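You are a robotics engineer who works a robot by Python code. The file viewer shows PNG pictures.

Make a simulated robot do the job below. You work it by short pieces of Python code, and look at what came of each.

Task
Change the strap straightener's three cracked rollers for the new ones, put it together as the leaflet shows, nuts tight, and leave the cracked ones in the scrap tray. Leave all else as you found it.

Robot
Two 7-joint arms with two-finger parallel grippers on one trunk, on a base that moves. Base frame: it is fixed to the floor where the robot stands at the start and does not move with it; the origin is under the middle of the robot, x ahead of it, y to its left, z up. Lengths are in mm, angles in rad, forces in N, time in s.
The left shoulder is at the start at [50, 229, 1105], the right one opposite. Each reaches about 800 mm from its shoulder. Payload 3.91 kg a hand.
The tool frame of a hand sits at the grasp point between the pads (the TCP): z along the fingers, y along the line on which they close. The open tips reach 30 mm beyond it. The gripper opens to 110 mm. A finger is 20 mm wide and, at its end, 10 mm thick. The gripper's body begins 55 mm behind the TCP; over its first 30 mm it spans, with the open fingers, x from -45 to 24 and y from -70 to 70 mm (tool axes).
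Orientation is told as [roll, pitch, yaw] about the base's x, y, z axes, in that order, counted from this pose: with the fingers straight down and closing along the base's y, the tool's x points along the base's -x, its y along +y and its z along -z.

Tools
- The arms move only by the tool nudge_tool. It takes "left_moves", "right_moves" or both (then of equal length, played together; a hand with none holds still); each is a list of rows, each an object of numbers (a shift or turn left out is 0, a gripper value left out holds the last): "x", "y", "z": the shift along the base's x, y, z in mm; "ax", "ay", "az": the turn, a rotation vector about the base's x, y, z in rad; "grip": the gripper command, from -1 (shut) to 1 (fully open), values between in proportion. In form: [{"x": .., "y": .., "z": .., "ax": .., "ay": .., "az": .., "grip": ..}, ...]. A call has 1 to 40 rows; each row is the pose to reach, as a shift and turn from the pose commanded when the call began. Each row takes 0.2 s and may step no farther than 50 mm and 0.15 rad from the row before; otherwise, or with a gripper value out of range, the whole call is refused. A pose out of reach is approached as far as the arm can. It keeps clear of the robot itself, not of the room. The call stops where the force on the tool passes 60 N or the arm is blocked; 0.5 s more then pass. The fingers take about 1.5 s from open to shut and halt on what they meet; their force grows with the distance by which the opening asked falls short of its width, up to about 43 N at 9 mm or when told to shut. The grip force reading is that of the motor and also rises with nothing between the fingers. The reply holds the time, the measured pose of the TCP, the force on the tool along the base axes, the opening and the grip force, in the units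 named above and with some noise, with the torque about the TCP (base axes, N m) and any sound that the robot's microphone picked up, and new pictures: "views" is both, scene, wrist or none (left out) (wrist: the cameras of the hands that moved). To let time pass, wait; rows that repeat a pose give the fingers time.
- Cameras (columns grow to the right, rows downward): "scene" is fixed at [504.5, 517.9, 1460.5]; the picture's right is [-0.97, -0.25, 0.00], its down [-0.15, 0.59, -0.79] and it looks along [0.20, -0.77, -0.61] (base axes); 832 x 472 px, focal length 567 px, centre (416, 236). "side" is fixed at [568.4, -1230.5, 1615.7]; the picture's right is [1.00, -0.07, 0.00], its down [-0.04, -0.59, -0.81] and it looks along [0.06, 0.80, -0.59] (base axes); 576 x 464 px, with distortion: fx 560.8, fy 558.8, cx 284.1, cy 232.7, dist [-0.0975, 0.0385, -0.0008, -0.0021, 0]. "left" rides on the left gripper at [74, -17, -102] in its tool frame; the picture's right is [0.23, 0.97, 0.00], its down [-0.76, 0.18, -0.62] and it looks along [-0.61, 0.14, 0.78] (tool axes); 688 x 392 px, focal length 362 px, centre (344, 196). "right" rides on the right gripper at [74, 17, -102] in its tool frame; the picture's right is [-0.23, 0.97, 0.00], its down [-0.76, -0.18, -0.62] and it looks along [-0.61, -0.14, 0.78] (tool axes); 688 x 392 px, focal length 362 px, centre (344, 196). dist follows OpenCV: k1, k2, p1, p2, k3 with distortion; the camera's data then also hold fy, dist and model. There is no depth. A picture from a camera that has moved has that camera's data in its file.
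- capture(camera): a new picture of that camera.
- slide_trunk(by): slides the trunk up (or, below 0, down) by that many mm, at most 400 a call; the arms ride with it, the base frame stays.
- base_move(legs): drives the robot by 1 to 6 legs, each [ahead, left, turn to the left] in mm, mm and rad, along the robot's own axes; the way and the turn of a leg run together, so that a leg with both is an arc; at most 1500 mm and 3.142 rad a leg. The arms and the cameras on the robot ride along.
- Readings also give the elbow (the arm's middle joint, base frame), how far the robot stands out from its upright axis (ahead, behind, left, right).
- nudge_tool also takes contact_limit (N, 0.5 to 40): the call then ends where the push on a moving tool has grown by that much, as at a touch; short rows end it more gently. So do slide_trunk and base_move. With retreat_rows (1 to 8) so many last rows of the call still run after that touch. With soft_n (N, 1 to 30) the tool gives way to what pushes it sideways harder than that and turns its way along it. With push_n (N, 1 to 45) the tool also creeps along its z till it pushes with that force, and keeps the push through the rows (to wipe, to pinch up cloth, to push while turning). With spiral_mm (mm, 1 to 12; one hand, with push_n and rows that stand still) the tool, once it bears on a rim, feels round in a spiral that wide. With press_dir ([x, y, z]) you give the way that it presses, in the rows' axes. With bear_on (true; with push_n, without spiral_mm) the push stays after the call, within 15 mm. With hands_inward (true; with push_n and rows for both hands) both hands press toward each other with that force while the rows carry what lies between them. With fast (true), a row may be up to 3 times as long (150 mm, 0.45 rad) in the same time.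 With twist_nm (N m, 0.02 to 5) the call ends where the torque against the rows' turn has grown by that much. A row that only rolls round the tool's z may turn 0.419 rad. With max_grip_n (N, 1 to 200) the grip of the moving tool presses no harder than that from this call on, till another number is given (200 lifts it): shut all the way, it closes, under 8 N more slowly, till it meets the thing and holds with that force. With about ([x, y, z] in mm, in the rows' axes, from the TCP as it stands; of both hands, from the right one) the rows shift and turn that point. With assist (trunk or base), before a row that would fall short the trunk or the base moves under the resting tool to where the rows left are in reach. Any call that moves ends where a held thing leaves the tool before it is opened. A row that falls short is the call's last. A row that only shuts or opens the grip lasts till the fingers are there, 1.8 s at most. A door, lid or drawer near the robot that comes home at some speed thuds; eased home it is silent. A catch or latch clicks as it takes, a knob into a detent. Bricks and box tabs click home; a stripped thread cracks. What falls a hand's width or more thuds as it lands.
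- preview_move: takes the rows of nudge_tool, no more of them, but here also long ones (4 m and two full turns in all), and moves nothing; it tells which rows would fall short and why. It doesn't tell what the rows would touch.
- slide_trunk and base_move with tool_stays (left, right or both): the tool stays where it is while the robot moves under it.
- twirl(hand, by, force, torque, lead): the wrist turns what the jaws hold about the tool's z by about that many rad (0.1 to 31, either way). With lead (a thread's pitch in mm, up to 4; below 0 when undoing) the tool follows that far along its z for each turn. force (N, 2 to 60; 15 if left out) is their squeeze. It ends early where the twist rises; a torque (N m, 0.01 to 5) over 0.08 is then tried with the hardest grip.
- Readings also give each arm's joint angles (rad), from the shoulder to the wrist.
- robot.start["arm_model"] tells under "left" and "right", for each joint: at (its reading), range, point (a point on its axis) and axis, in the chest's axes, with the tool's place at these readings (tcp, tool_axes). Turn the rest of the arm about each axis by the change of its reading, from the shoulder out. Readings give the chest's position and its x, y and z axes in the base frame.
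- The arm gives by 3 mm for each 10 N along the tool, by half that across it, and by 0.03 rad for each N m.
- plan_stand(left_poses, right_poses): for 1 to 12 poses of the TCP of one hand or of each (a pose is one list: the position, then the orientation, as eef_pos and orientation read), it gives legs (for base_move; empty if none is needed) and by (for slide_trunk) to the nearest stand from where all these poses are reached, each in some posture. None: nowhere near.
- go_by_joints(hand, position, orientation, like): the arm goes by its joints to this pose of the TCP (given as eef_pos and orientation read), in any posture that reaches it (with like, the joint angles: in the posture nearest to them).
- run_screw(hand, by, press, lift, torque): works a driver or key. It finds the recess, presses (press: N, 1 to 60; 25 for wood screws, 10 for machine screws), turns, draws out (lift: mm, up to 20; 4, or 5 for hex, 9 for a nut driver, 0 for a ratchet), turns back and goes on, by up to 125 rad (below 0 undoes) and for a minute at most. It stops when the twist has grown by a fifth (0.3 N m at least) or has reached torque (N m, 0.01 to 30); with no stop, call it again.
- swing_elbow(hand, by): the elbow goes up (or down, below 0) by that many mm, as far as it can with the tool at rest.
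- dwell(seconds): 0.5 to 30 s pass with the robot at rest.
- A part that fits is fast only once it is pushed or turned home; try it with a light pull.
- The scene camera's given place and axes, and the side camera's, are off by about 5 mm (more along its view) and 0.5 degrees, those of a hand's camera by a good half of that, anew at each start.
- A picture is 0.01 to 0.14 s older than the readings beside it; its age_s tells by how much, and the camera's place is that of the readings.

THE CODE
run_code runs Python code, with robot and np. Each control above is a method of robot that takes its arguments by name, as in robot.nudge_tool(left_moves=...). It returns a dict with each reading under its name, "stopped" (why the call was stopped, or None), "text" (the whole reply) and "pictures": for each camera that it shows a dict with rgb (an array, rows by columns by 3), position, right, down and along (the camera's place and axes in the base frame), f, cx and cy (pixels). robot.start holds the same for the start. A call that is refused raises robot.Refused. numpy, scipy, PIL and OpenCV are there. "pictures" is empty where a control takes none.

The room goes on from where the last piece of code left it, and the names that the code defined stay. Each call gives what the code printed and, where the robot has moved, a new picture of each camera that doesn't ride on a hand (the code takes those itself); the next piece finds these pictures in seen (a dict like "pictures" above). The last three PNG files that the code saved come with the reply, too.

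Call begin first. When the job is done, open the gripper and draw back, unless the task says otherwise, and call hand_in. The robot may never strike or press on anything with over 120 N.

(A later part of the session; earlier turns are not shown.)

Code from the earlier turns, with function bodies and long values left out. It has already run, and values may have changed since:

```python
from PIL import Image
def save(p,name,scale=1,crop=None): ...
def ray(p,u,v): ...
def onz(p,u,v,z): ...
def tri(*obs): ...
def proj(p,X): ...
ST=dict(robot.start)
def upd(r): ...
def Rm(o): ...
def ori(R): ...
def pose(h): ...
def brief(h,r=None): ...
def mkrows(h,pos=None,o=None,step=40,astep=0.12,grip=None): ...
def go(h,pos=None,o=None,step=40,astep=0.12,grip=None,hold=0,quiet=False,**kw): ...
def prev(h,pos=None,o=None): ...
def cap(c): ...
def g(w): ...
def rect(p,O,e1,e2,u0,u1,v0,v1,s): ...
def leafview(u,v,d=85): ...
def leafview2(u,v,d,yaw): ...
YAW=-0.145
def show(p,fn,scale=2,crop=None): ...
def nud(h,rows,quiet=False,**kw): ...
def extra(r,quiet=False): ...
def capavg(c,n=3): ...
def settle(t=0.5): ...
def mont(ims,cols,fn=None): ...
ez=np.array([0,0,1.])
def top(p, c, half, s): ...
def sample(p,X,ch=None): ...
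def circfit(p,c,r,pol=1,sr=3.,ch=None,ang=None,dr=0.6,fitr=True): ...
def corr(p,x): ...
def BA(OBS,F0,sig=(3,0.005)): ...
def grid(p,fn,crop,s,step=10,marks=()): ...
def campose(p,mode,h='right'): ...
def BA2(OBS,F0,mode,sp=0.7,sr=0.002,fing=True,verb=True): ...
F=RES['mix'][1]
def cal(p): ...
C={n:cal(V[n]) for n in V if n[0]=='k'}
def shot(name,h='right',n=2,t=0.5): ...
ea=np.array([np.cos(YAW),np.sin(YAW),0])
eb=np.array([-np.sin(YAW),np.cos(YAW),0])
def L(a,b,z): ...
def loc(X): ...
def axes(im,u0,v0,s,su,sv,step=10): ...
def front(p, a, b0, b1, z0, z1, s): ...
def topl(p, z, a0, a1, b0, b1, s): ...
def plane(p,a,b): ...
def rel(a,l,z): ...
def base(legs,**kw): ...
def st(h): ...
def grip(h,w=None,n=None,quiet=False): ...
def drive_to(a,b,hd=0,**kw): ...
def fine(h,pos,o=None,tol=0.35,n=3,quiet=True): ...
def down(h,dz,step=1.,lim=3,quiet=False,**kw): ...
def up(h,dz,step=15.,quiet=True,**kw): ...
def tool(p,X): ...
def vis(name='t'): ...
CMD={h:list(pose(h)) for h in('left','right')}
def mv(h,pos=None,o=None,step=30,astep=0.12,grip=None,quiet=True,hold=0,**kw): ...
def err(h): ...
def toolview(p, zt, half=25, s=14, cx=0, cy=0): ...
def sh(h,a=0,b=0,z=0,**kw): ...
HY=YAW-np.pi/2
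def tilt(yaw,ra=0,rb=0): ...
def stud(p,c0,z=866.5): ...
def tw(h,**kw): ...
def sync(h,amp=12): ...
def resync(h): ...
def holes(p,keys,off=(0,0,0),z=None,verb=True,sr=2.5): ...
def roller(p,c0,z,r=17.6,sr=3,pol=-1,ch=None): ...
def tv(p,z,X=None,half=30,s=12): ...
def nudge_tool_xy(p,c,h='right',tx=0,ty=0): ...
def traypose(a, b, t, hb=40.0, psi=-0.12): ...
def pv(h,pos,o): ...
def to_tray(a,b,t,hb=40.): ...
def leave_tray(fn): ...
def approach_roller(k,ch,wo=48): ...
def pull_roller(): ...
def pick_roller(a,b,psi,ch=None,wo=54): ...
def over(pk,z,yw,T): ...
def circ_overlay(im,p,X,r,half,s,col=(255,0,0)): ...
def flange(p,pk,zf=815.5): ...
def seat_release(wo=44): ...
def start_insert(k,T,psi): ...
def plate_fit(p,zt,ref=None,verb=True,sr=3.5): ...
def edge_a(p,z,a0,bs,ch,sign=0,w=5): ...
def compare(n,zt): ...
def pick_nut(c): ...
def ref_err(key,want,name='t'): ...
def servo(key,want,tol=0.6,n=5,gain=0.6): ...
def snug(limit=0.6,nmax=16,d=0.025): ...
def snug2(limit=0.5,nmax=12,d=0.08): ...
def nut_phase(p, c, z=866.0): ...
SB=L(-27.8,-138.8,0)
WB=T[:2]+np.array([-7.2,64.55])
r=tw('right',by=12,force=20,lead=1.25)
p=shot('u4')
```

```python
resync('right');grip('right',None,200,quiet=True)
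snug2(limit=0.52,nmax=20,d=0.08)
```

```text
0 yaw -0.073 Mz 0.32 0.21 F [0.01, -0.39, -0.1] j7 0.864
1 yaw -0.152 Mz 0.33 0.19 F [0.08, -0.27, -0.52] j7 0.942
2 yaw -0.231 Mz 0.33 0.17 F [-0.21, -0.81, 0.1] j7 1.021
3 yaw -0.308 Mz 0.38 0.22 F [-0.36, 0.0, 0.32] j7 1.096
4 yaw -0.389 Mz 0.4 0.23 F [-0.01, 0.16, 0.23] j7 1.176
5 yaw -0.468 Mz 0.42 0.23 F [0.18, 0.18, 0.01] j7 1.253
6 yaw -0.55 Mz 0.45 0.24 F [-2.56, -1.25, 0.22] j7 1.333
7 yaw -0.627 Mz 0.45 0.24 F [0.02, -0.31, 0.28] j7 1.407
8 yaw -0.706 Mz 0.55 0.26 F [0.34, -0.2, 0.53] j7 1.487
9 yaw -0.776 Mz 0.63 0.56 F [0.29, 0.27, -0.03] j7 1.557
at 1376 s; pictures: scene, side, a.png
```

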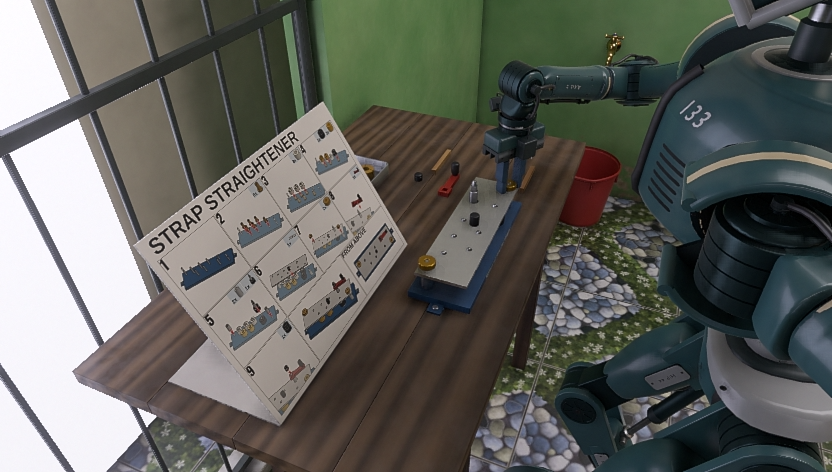

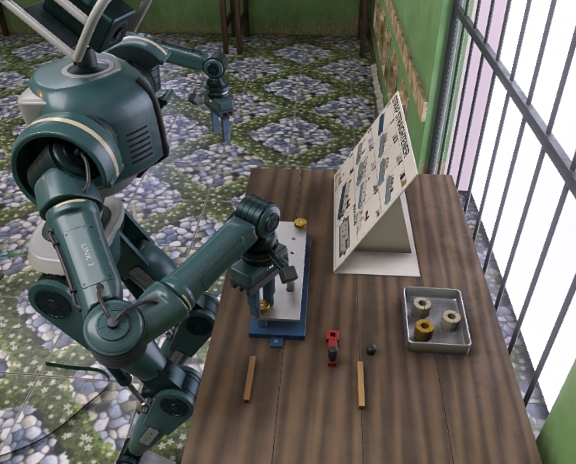

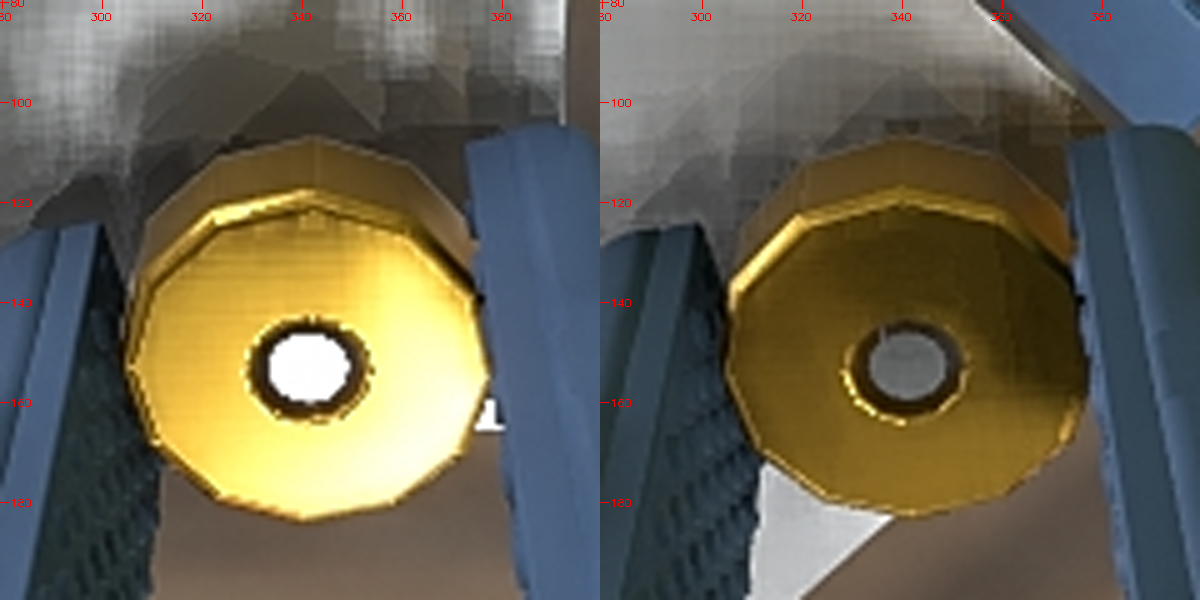

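```python
ph0=nut_phase(C['v1'],SB);snug2(limit=0.9,nmax=2,d=0.04)
grip('right',44,quiet=True);p=shot('t');print('phase',ph0,nut_phase(p,SB))
sh('right',z=30,step=6,contact_limit=4);sh('right',z=50)
mv('right',L(0,-110,965),[0,0,YAW-2.6],astep=0.14);mv('right',L(24,-100,965),[0,0,HY],astep=0.14,grip=g(36));sync('right')
mv('right',L(24,-100,945),[0,0,HY],step=4);p=shot('x0')
mv('right',L(24,-73,940),[0,0,HY],step=6);p=shot('x1')
mont([topl(C[n],z,38,10,-59,-87,20) for n in('x0','x1') for z in (888.5,898)],2,'b.png');
```

```text
0 yaw -0.04 Mz 0.57 0.55 F [-0.25, -0.23, 0.46] j7 1.597
1 yaw -0.085 Mz 0.52 0.47 F [-0.6, 1.91, 0.29] j7 1.639
phase 7.0 5.5
sync [ 0.418 -0.198  1.083 -4.803  1.712 -0.206] [1.443 0.734 0.691 0.145 0.989 0.002]
at 1398 s; pictures: scene, side, a.png, b.png
```

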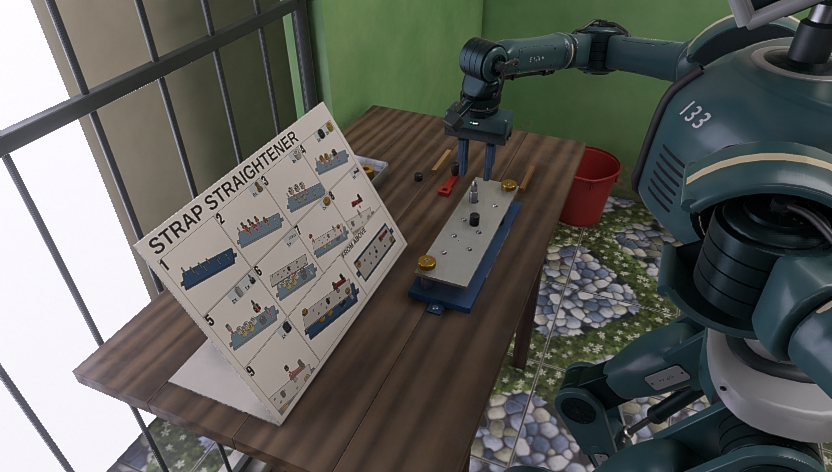

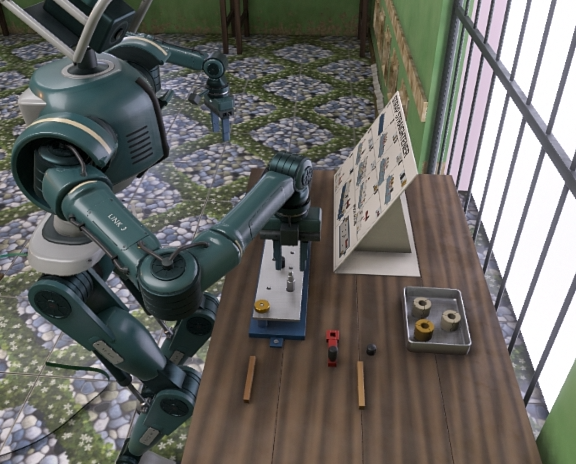

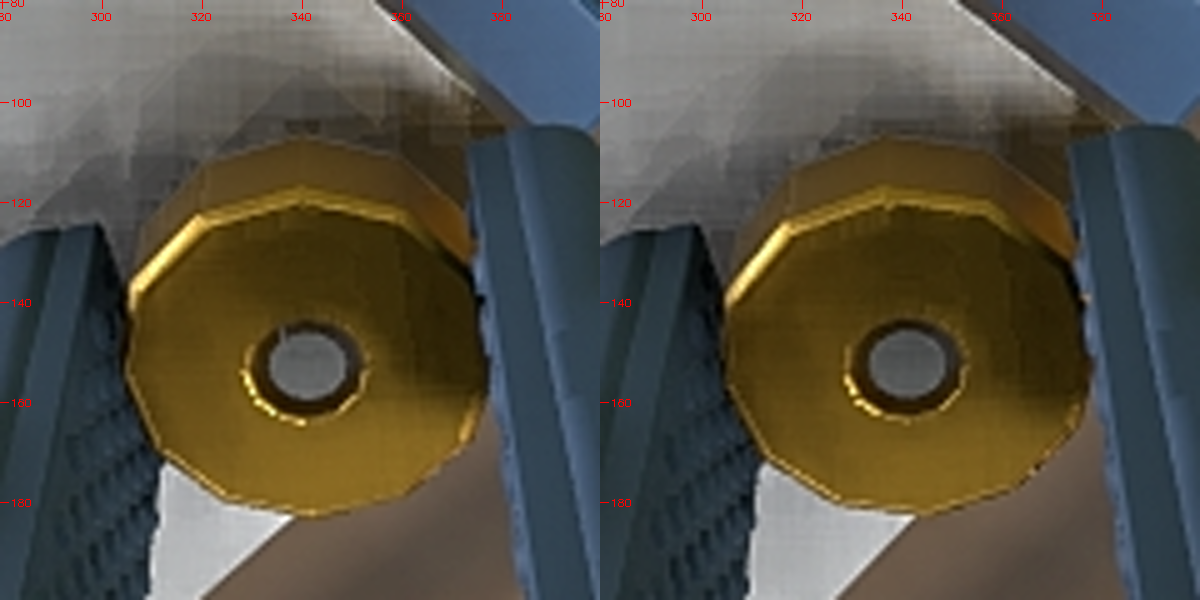

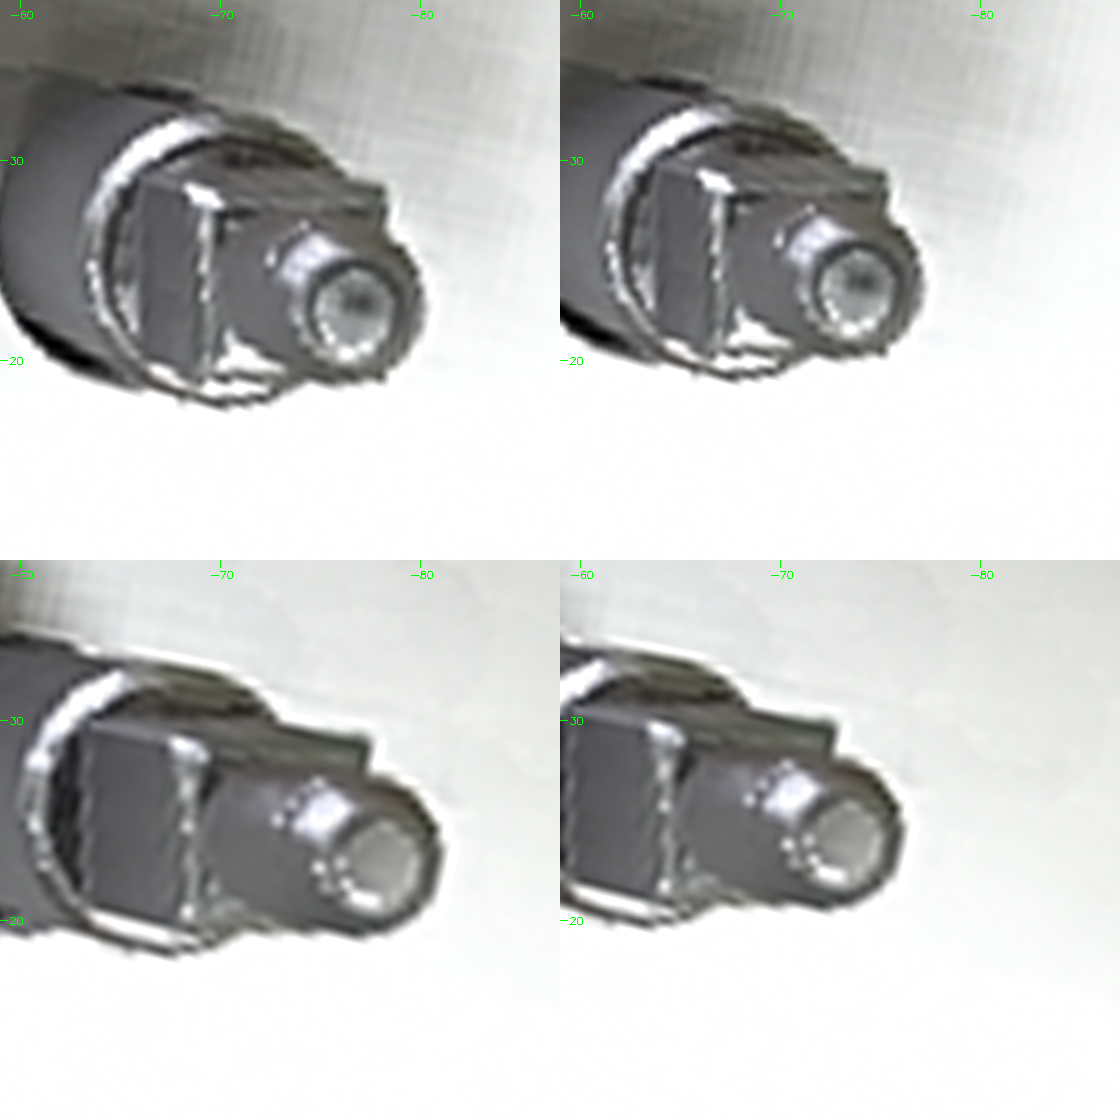

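```python
sh('right',z=25);mv('right',L(112,-180,960),[0,0,HY]);mv('right',L(112,-180,870),step=20);mv('right',L(112,-180,850),step=3)
p=shot('y0');print(loc(p['tcp']),ori(p['R']));Image.fromarray(toolview(p,p['tcp'][2]-811,45,12)).save('a.png')
```

```text
[ 111.492 -180.787  848.5  ] [ 0.001  0.008 -1.716]
at 1404 s; pictures: scene, side, a.png
```

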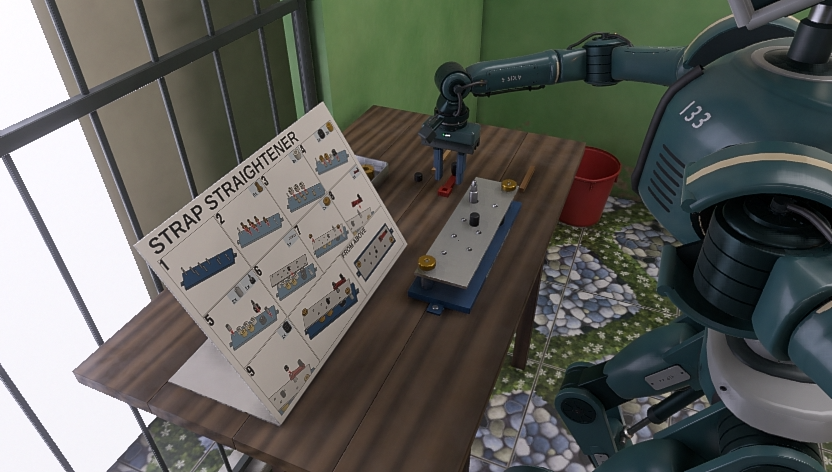

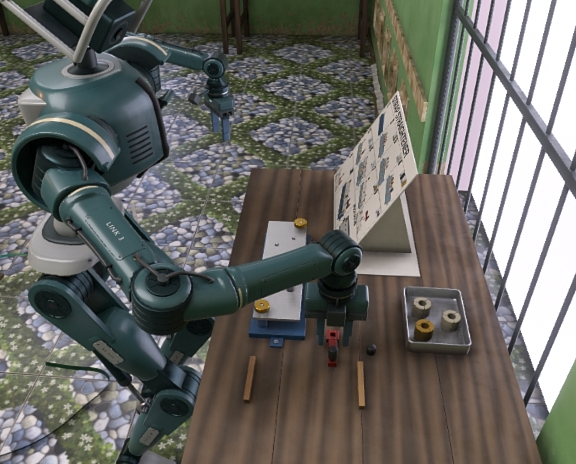

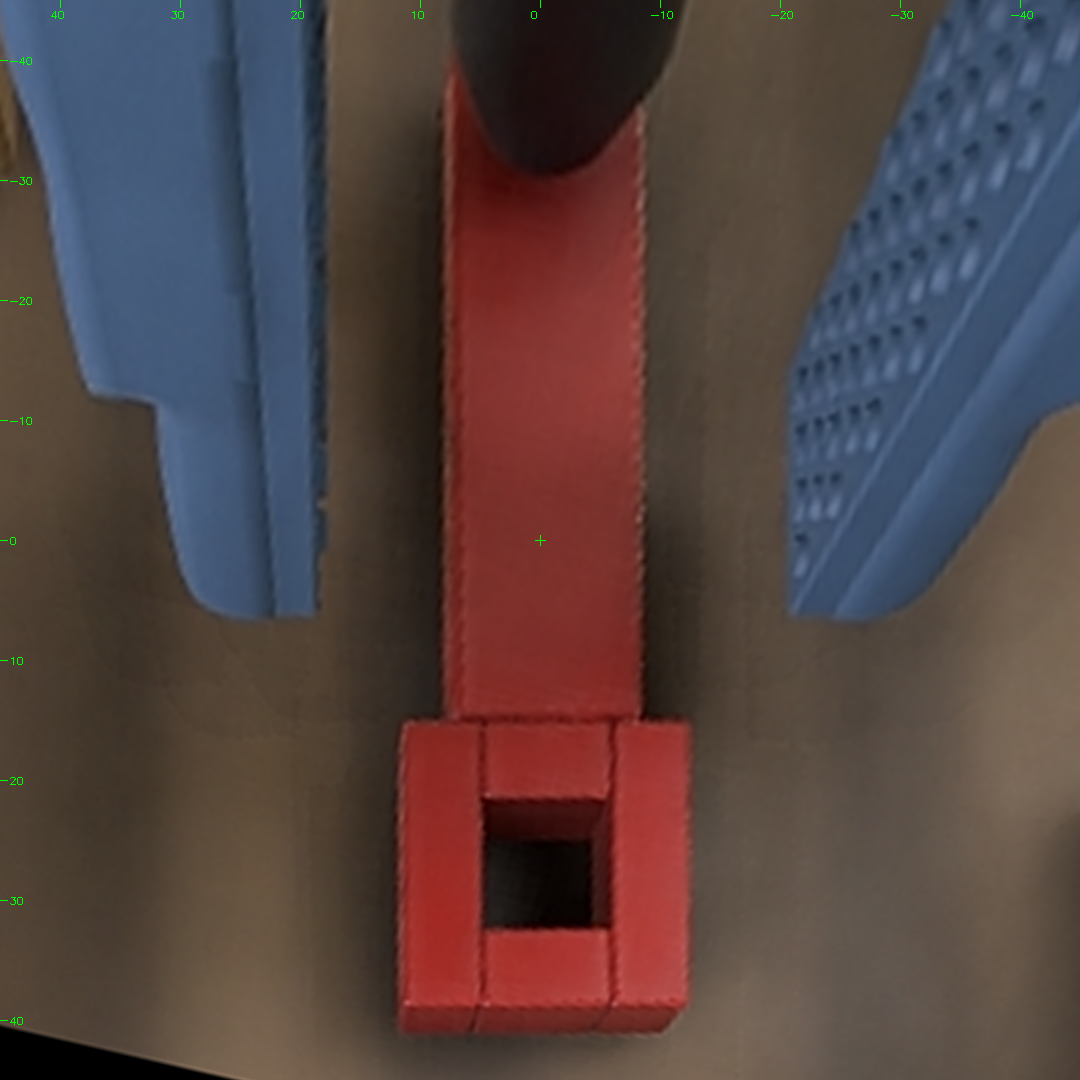

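```python
sh('right',a=-0.4);mv('right',CMD['right'][0]*[1,1,0]+ez*834,step=2,contact_limit=4)
grip('right',None,25);p=shot('y1');ZC=p['tcp'][2]-811;print(loc(p['tcp']),ori(p['R']),ZC)
a=toolview(p,ZC,16,20,cx=27)
sh('right',z=15,step=4);sh('right',z=105,step=20)
mv('right',L(23.9,-100.3,950),step=20);mv('right',L(23.9,-100.3,938),step=2)
p=shot('y2');print(loc(p['tcp']),ori(p['R']))
mont([a,toolview(p,ZC,16,20,cx=27)],2,'a.png');grid(p,'b.png',(200,0,440,160),5,20);
```

```text
right t 1407.2 pos [709.7, -506.4, 832.9] ori [0.003, 0.006, -1.717] F [-0.1, -0.4, 0.1] M [0.03, 0.02, 0.03] w 14.9 gf 24.1 STOP: None
   >> right joints allow a turn about the tool's z of: [4.014, -1.92]
[ 111.9   -180.121  832.9  ] [ 0.002  0.006 -1.716] 21.899999999999977
[  22.261 -100.539  937.7  ] [ 0.001  0.005 -1.715]
at 1414 s; pictures: scene, side, a.png, b.png
```

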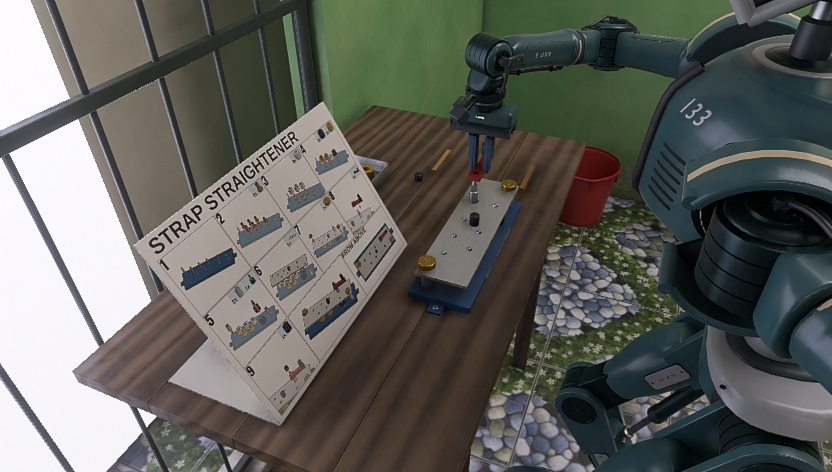

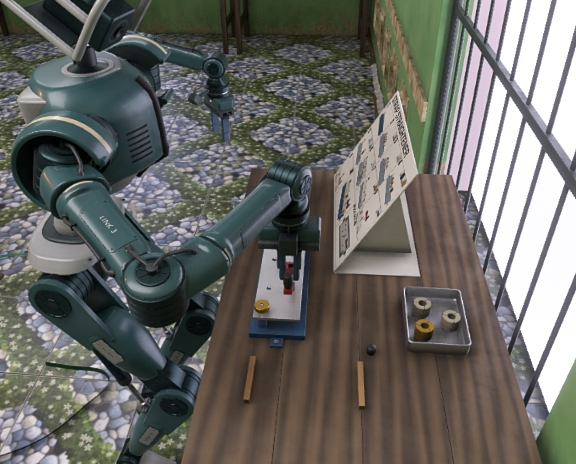

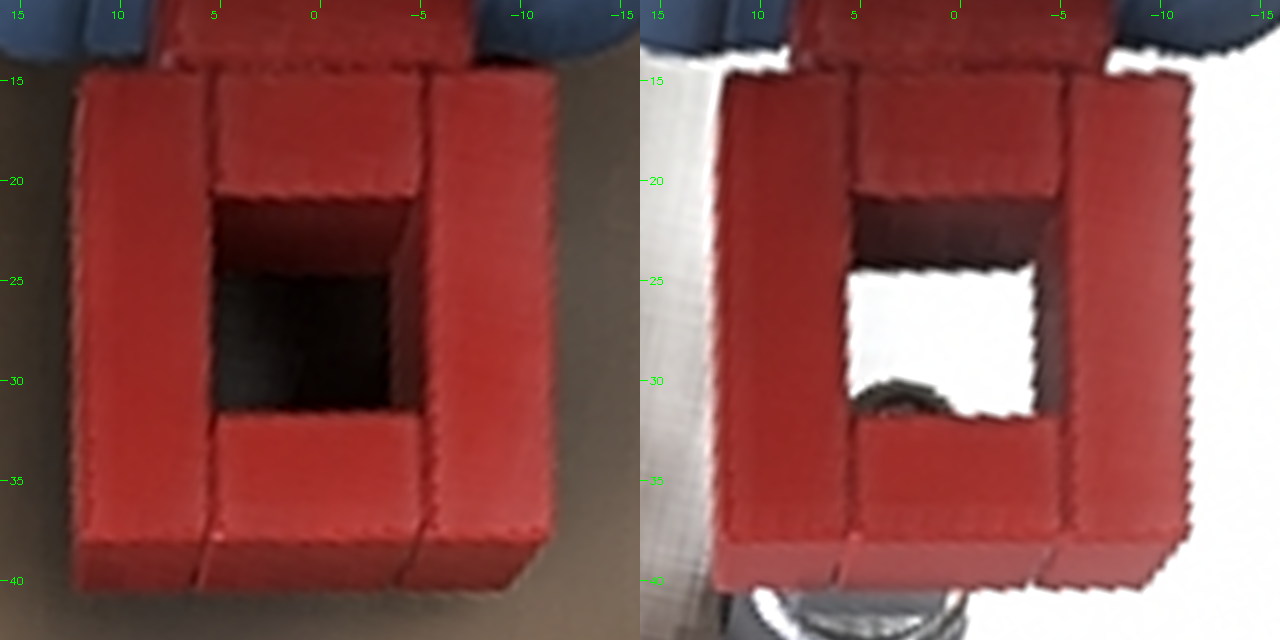

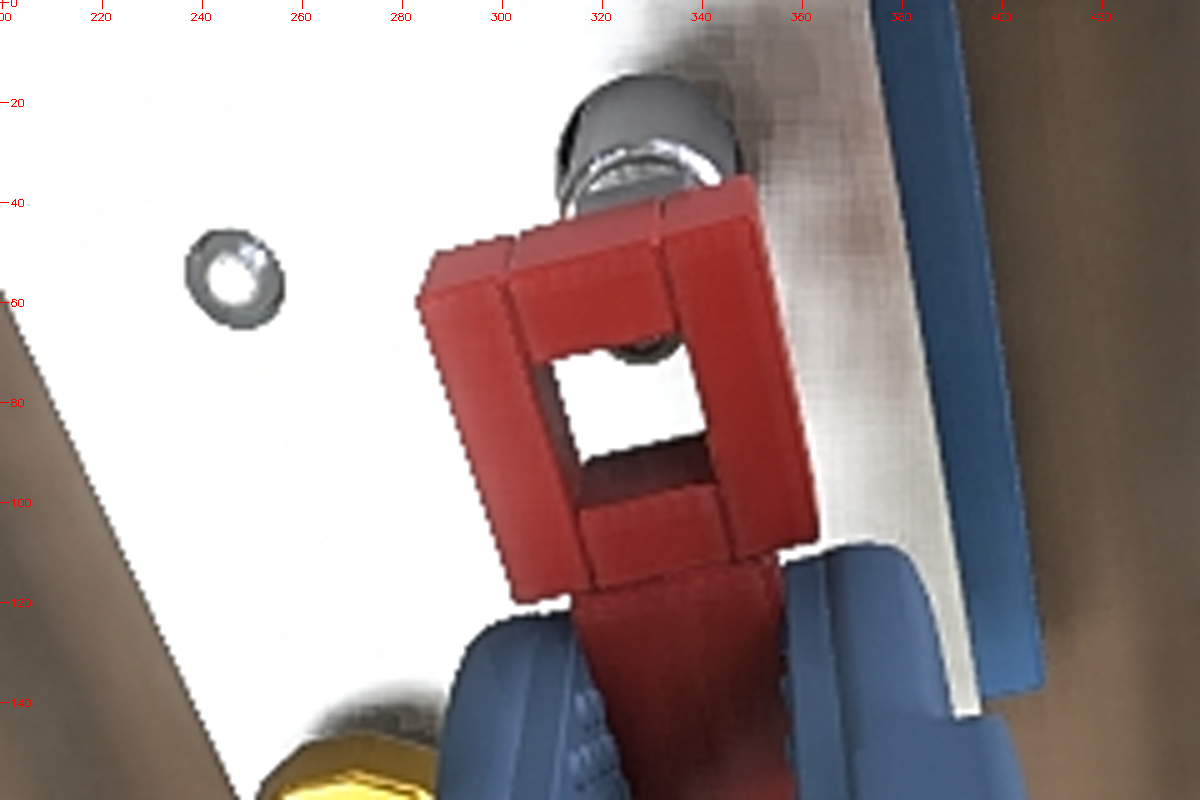

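```python
offs=[]
for n,sq in (('x0',(23.85,-73.6)),('x1',(24.0,-73.0))):
    c,r,s=circfit(C[n],F['K'],5.05,1,sr=3);print(n,loc(c),r,s);offs.append(c-L(*sq,c[2]))
print([(o@ea,o@eb) for o in offs]);off=np.mean(offs,0)
WC=np.array([26.2,0.05])+(Rm([0,0,HY]).T@off)[:2];print(WC)
sh('right',z=-4,step=1,contact_limit=3)
print(servo('K',WC,tol=0.8,n=4,gain=0.5))
sh('right',z=-9,step=0.7,contact_limit=3,quiet=False)
p,c,e=ref_err('K',WC,'y3')
mont([toolview(p,p['tcp'][2]-897.5,12,25,cx=26.2),toolview(p,p['tcp'][2]-888.5,12,25,cx=26.2)],2,'a.png');
```

```text
x0 [-20.629 -74.578 852.025] 4.984600832235495 12.096735978826905
x1 [-20.155 -73.793 852.025] 5.023093854916469 12.524681272147701
[(np.float64(-44.479200808207), np.float64(-0.977829281510703)), (np.float64(-44.15532299400193), np.float64(-0.7929336794414752))]
[ 25.315 -44.267]
ref K off [0.454 0.203] 5.11 12.6 tcp [  22.91  -100.141  934.1  ] [    0.596     6.517 -1714.756] [0.12, 0.15, 0.27]
True
right t 1418.7 pos [633.3, -414.4, 925.6] ori [0.003, 0.008, -1.716] F [1.3, 0.3, 0.1] M [0.04, -0.01, -0.01] w 14.8 gf 25.0 STOP: None
   >> right joints allow a turn about the tool's z of: [3.665, -2.443]
ref K off [0.058 0.221] 5.08 12.3 tcp [  23.023 -100.225  925.6  ] [    1.712     4.913 -1716.087] [0.37, 0.24, -0.46]
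at 1419 s; pictures: scene, side, a.png
```

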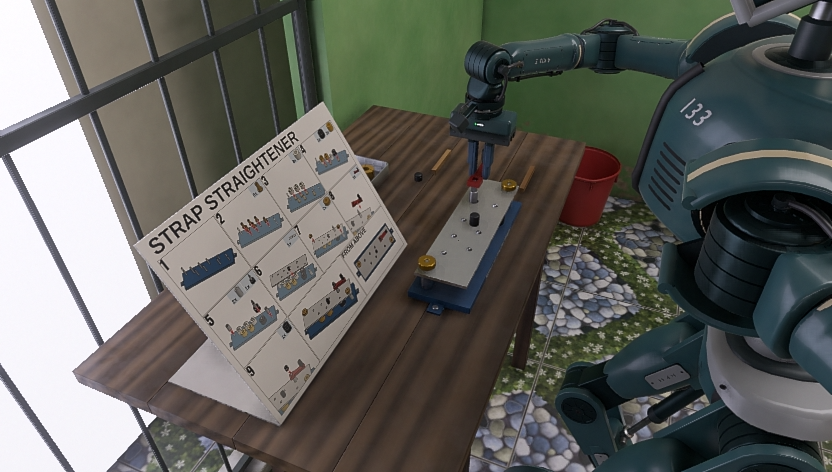

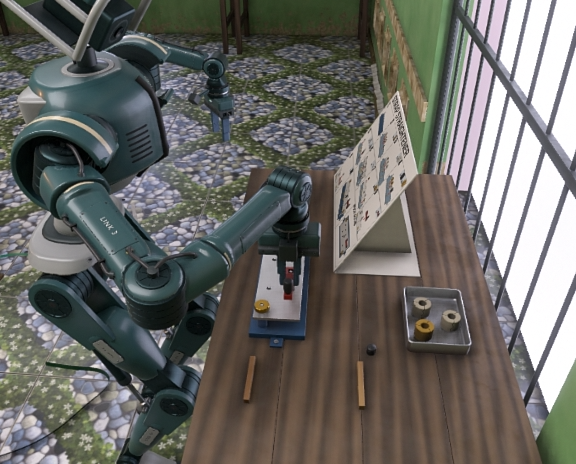

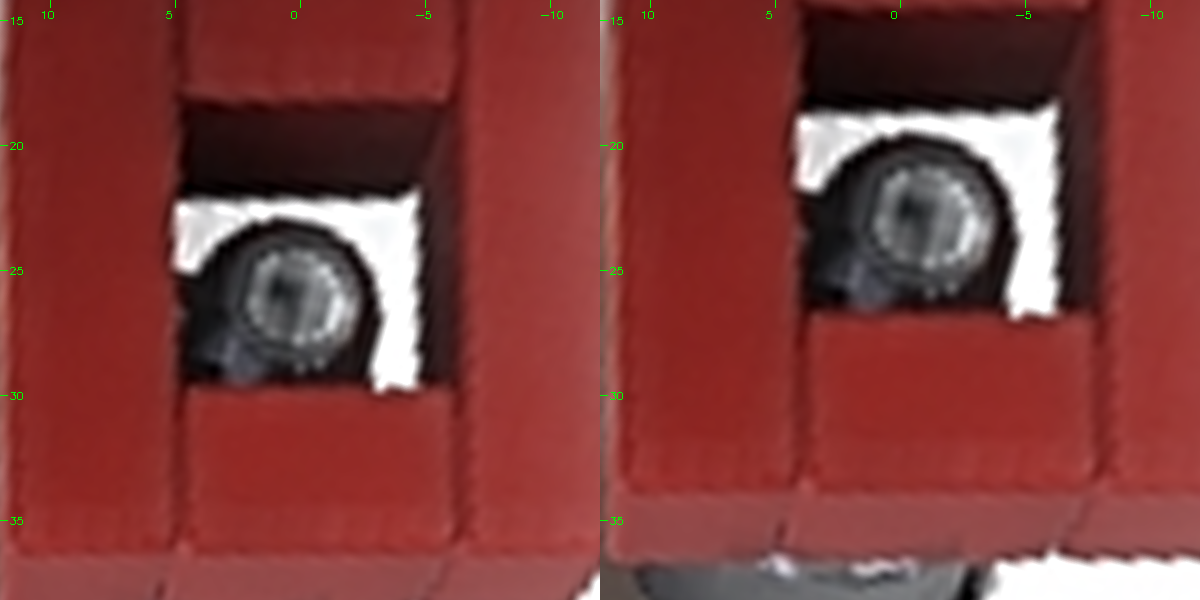

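```python
sh('right',z=-20,step=0.6,contact_limit=4,quiet=False)
p,c,e=ref_err('K',WC,'y4');print(ST['right_moment'])
mont([grid(C[n],None,(260,10,400,160),4,20) for n in('d3','y4')],2,'a.png');
```

```text
right t 1424.8 pos [633.4, -413.8, 912.4] ori [0.003, 0.008, -1.716] F [-0.2, 0.5, 0.5] M [0.05, -0.03, 0.0] w 14.8 gf 24.8 STOP: stopped in row 25 (right hand): the force on the tool changed by as much as was asked; the commanded pose now lies on the row's line, as far along as the tool got
   >> right joints allow a turn about the tool's z of: [3.665, -2.443] | stopped in row 25 (right hand): the force on the tool changed by as much as was asked; the commanded pose now lies on the row's line, as far along as the tool got
ref K off [0.332 0.81 ] 5.09 12.8 tcp [  21.739 -101.12   911.8  ] [    3.551     6.925 -1716.09 ] [0.11, 0.02, 0.28]
[0.01, -0.01, -0.01]
at 1425 s; pictures: scene, side, a.png
```

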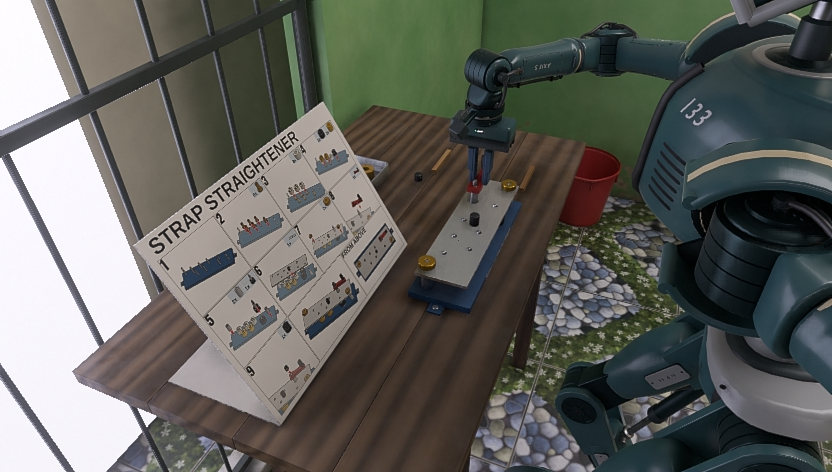

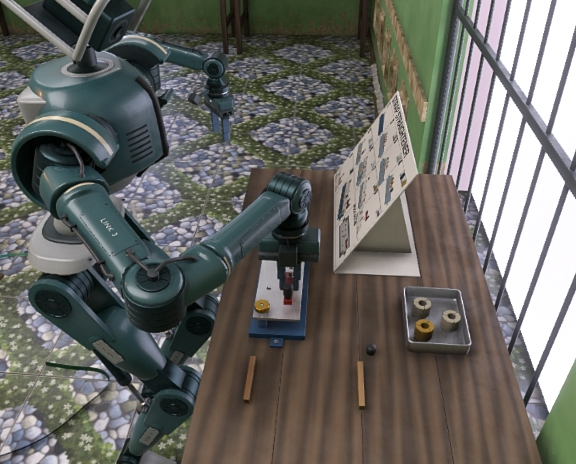

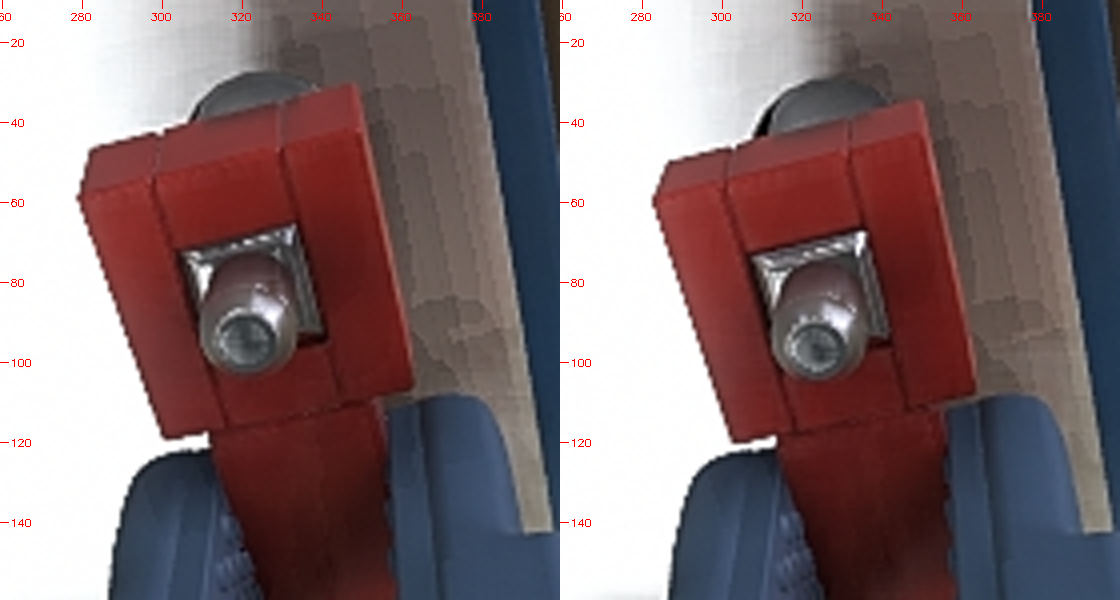

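```python
import inspect
p=shot('z0'); save(p,'z0.png',2)
print(loc(p['tcp']), CMD['right'])
print({k:v for k,v in ST.items() if k not in('pictures','text')} if isinstance(ST,dict) else ST)
```

```text
[  21.739 -101.12   911.8  ] [array([ 634.157, -414.701,  912.4  ]), array([[ 0.144,  0.99 ,  0.   ],
       [ 0.99 , -0.144,  0.   ],
       [ 0.   ,  0.   , -1.   ]])]
{'stopped': None, 'time': 1425.8, 'left_eef_pos': [481.5, 314.1, 881.0], 'left_orientation': [0.001, 0.002, 0.455], 'left_ft_force': [0.3, 0.3, 0.0], 'left_moment': [0.02, -0.02, 0.0], 'left_gripper_width': 60.1, 'left_grasp_force': 0.0, 'left_joint angles': [1.536, 2.183, -1.838, 2.218, 1.405, -1.325, 0.654], 'left_elbow': [193.5, 349.8, 1144.4], 'right_eef_pos': [631.9, -415.2, 911.8], 'right_orientation': [0.003, 0.008, -1.716], 'right_ft_force': [-0.6, 1.1, 0.0], 'right_moment': [0.06, -0.04, -0.03], 'right_gripper_width': 14.8, 'right_grasp_force': 24.6, 'right_joint angles': [1.222, 0.841, -1.283, 1.906, -1.778, 1.66, -0.55], 'right_elbow': [423.2, -634.9, 1079.3], 'trunk travel left (down, up)': [-367.0, 136.0], 'robot x, y, heading': [235.7, -150.0, -0.145], 'stands out': [489.0, 295.0, 558.0, 514.0], 'chest position': [234.0, -152.3, 1146.7], 'chest axes': [[0.9894, -0.1449, 0.0], [0.1449, 0.9894, -0.0001], [0.0, 0.0001, 1.0]], 'arm_model': {'left': {'at': [1.62385, 0.10734, -1.13883, 1.52245, 1.6064, -2.0101, 1.43466], 'range': [[-1.15192, 2.96706], [-0.40143, 2.56563], [-2.56563, 2.56563], [0.03491, 2.51327], [-2.86234, 2.86234], [-2.00713, 2.00713], [-3.00197, 3.00197]], 'point': [[50.0, 164.6, 0.0], [50.0, 229.0, 0.0], [142.3, 239.0, 4.9], [359.3, 244.2, 24.8], [390.8, 161.1, 66.3], [415.9, -21.8, 153.0], [415.9, -21.8, 98.0]], 'axis': [[0.0, -1.0, 0.0], [-0.0531, 0.0, 0.9986], [-0.9928, -0.1072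, -0.0528], [0.093, -0.4162, -0.9045], [-0.1229, 0.8967, -0.4252], [-0.9907, -0.1358, 0.0001], [0.0001, 0.0, 1.0]], 'slides': [False, False, False, False, False, False, False], 'tcp': [415.9, -21.8, -37.0], 'tool_axes': [[-1.0, 0.0, 0.0001], [0.0, 1.0, 0.0], [-0.0001, 0.0, -1.0]]}, 'right': {'at': [2.16211, 1.34966, -1.66644, 1.78634, -1.32715, 2.00992, -2.65657], 'range': [[-1.15192, 2.96706], [-0.40143, 2.56563], [-2.56563, 2.56563], [0.03491, 2.51327], [-2.86234, 2.86234], [-2.00713, 2.00713], [-3.00197, 3.00197]], 'point': [[50.0, -164.6, 0.0], [50.0, -229.0, 0.0], [66.9, -319.7, 11.4], [123.7, -527.1, 47.2], [207.8, -504.7, 92.3], [371.1, -418.6, 179.1], [371.1, -418.6, 124.1]], 'axis': [[0.0, -1.0, 0.0], [0.5574, 0.0, -0.8302], [0.1822, -0.9756, 0.1223], [-0.4776, 0.0209, 0.8783], [0.8006, 0.4221, 0.4253], [-0.4663, 0.8846, 0.0], [0.0001, 0.0, -1.0]], 'slides': [False, False, False, False, False, False, False], 'tcp': [371.1, -418.6, -10.9], 'tool_axes': [[-1.0, -0.0001, -0.0001], [-0.0001, 1.0, 0.0], [0.0001, 0.0, -1.0]]}}, "left joints allow a turn about the tool's z of": [3.665, -2.269], "right joints allow a turn about the tool's z of": [3.665, -2.443], 'left hand out of reach, approached as far as the arm can': 'row 4 (row 4: joint 1, 6 at its end (1 is at the shoulder); short by 6.0 mm and 0.0 rad)', 'right hand out of reach, approached as far as the arm can': 'row 5 (row 5: joint 2 at its end (1 is at the shoulder); short by 31.0 mm and 0.052 rad)', 'left_mean force': [-0.42, 0.19, 0.24], 'right_mean force': [0.34, 0.21, 0.89], 'stopped in row 8 (left hand)': "the force on the tool changed by as much as was asked; the commanded pose now lies on the row's line, as far along as the tool got", 'stopped in row 14 (right hand)': "the force on the tool changed by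 as much as was asked; the commanded pose now lies on the row's line, as far along as the tool got", 'heard': 'pop', 'stopped in row 20 (right hand)': "the force on the tool changed by as much as was asked; the commanded pose now lies on the row's line, as far along as the tool got", 'stopped in row 19 (right hand)': "the force on the tool changed by as much as was asked; the commanded pose now lies on the row's line, as far along as the tool got", 'fingers rolled': 3.613, 'strokes': 4, 'stopped in row 22 (right hand)': "the force on the tool changed by as much as was asked; the commanded pose now lies on the row's line, as far along as the tool got", 'stopped in row 15 (right hand)': "the force on the tool changed by as much as was asked; the commanded pose now lies on the row's line, as far along as the tool got", 'stopped in row 7 (right hand)': "the force on the tool changed by as much as was asked; the commanded pose now lies on the row's line, as far along as the tool got", 'stopped in row 18 (right hand)': "the force on the tool changed by as much as was asked; the commanded pose now lies on the row's line, as far along as the tool got", 'stopped in row 9 (right hand)': "the force on the tool changed by as much as was asked; the commanded pose now lies on the row's line, as far along as the tool got", 'stopped in row 16 (right hand)': "the force on the tool changed by as much as was asked; the commanded pose now lies on the row's line, as far along as the tool got", 'stopped in row 21 (right hand)': "the force on the tool changed by as much as was asked; the commanded pose now lies on the row's line, as far along as the tool got", 'stopped in row 11 (right hand)': "the force on the tool changed by as much as was asked; the commanded pose now lies on the row's line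, as far along as the tool got", 'stopped in row 25 (right hand)': "the force on the tool changed by as much as was asked; the commanded pose now lies on the row's line, as far along as the tool got"}
at 1426 s; pictures: scene, side, z0.png
```

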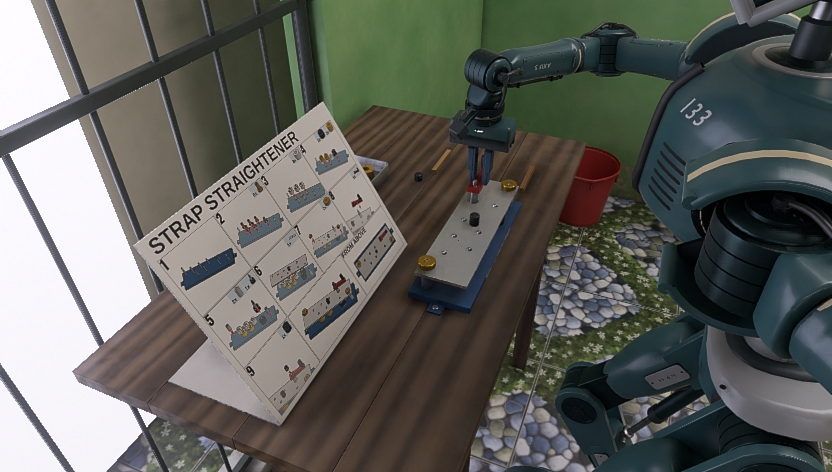

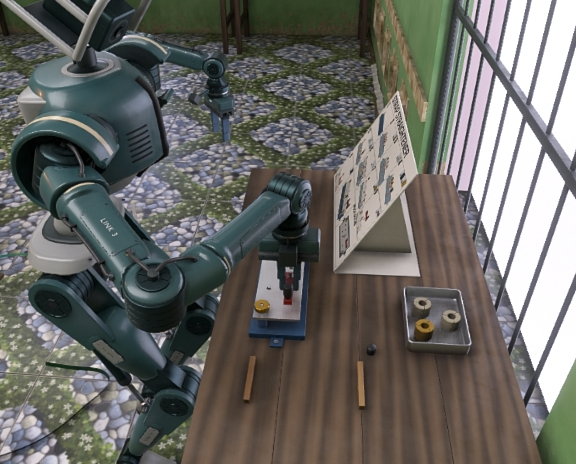

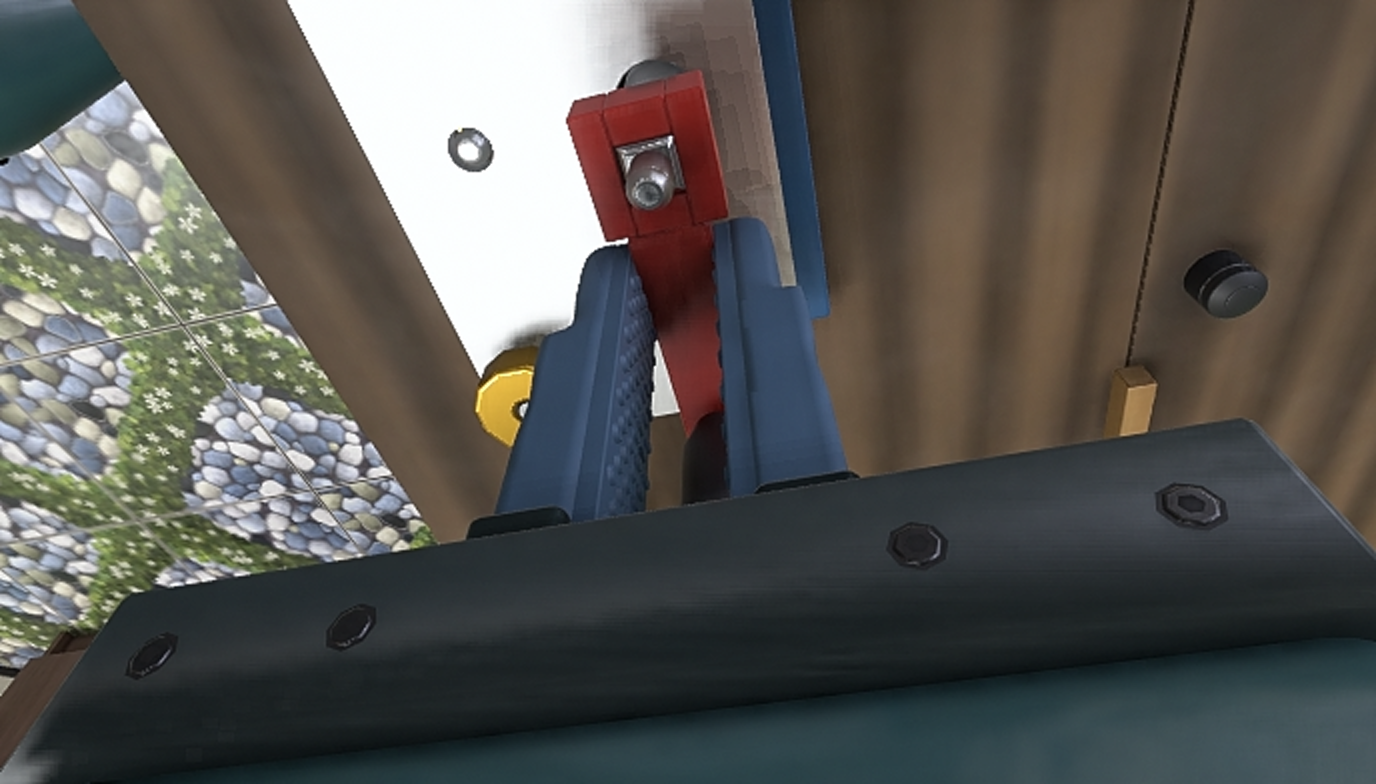

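```python
r=sh('right',z=-2.5,step=0.5,contact_limit=5,hold=1);print(r['stopped'],loc(pose('right')[0]),r['right_ft_force'])
settle(0.5);print(ST['right_mean force'])
grip('right',36)
p=shot('z1'); save(p,'z1.png',2)
print(loc(p['tcp']),ST['right_mean force'])
```

```text
None [ 22.652 -99.067 911.2  ] [0.5, 1.0, 2.8]
[0.41, 0.57, 3.34]
right t 1428.2 pos [633.5, -415.6, 908.1] ori [0.005, 0.002, -1.715] F [-0.2, 0.6, -0.1] M [-0.01, -0.01, 0.01] w 36.0 gf 0.0 STOP: None
   >> right joints allow a turn about the tool's z of: [3.665, -2.443]
[  23.465 -101.171  908.3  ] [0.08, 0.04, -0.1]
at 1429 s; pictures: scene, side, z1.png
```

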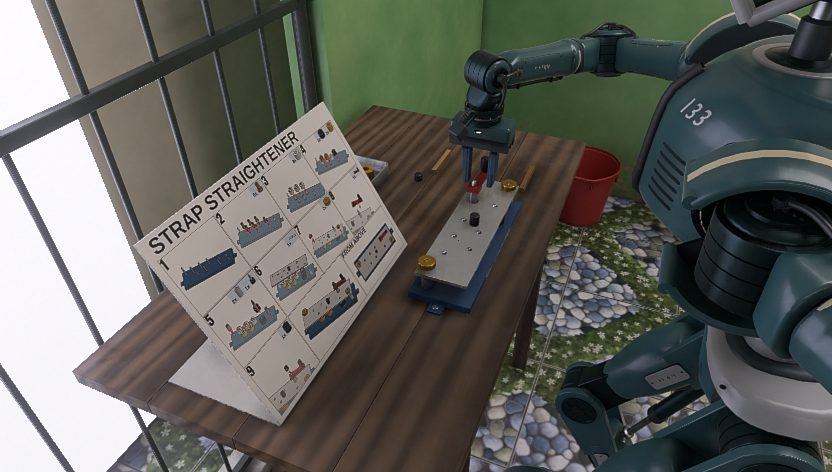

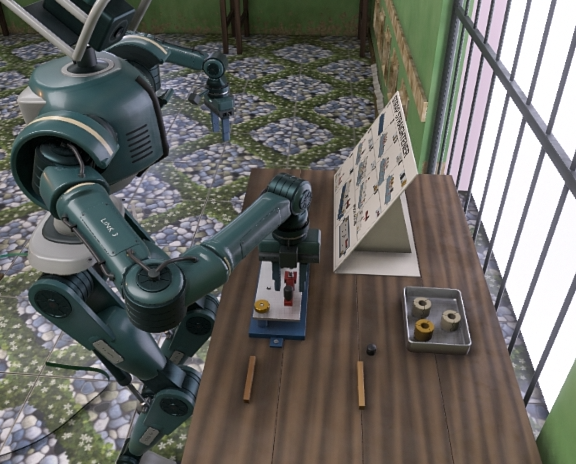

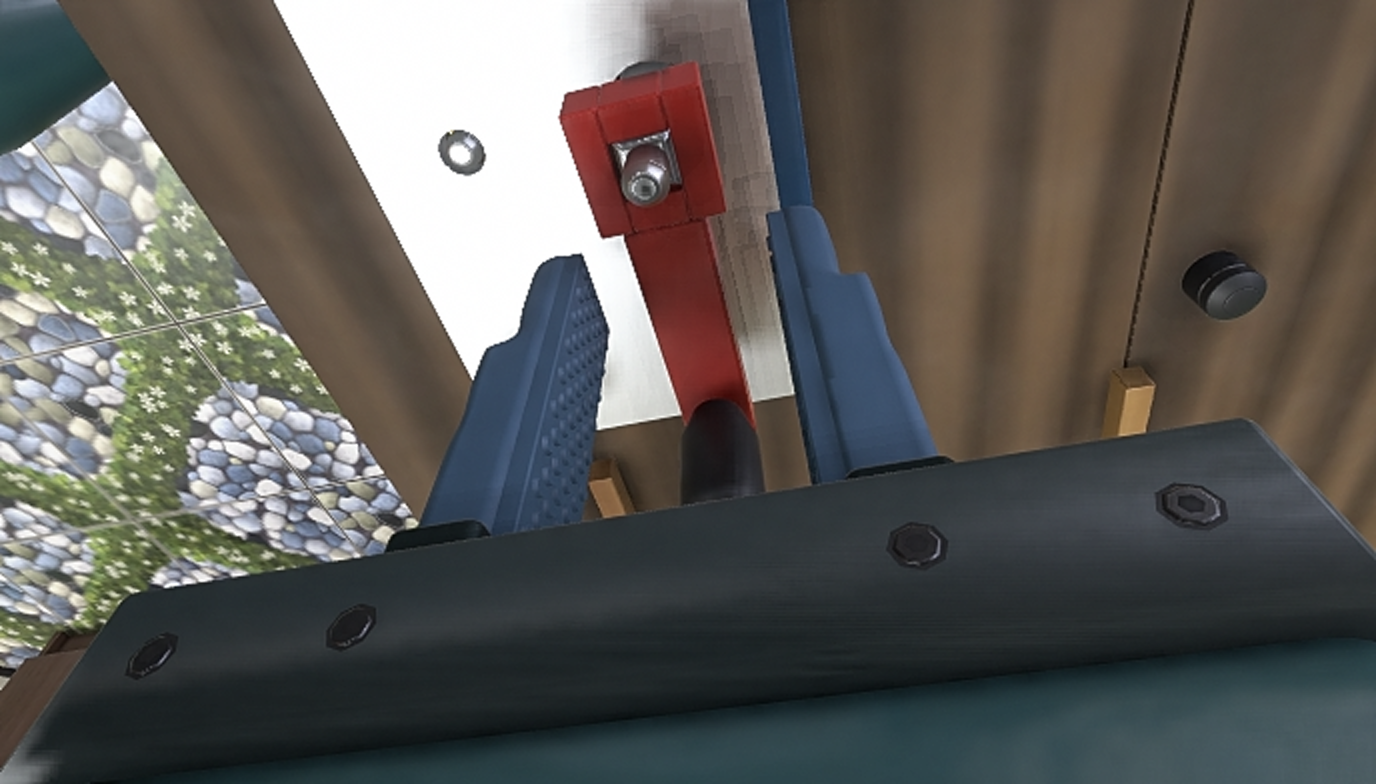

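```python
sh('right',z=65,step=15)
mv('right',L(24,-73.3,975),[0,0,YAW])
mv('right',L(24,-73.3,950))
p=shot('z2')
print(loc(p['tcp']))
for k in ('c1','c2','c3','c4','d2','d3'):
    if k in C: print(k,loc(C[k]['tcp']),C[k]['ori'])
save(p,'z2.png',2); save(C['c2'],'c2.png',2); save(C['c3'],'c3.png',2)
```

```text
[ 23.024 -73.242 950.3  ]
c1 [ 24.426 -73.846 959.2  ] [ 0.007  0.004 -0.146]
c2 [ 25.03  -72.444 921.9  ] [-0.002  0.001 -0.145]
c3 [ 23.975 -74.215 922.1  ] [-0.002  0.001 -0.145]
c4 [ 25.292 -74.932 932.5  ] [-0.002  0.001 -0.146]
d2 [  23.168 -101.215  908.6  ] [ 0.006 -0.002 -1.717]
d3 [  23.168 -101.215  908.6  ] [ 0.006 -0.002 -1.717]
at 1434 s; pictures: scene, side, z2.png, c2.png, c3.png
```

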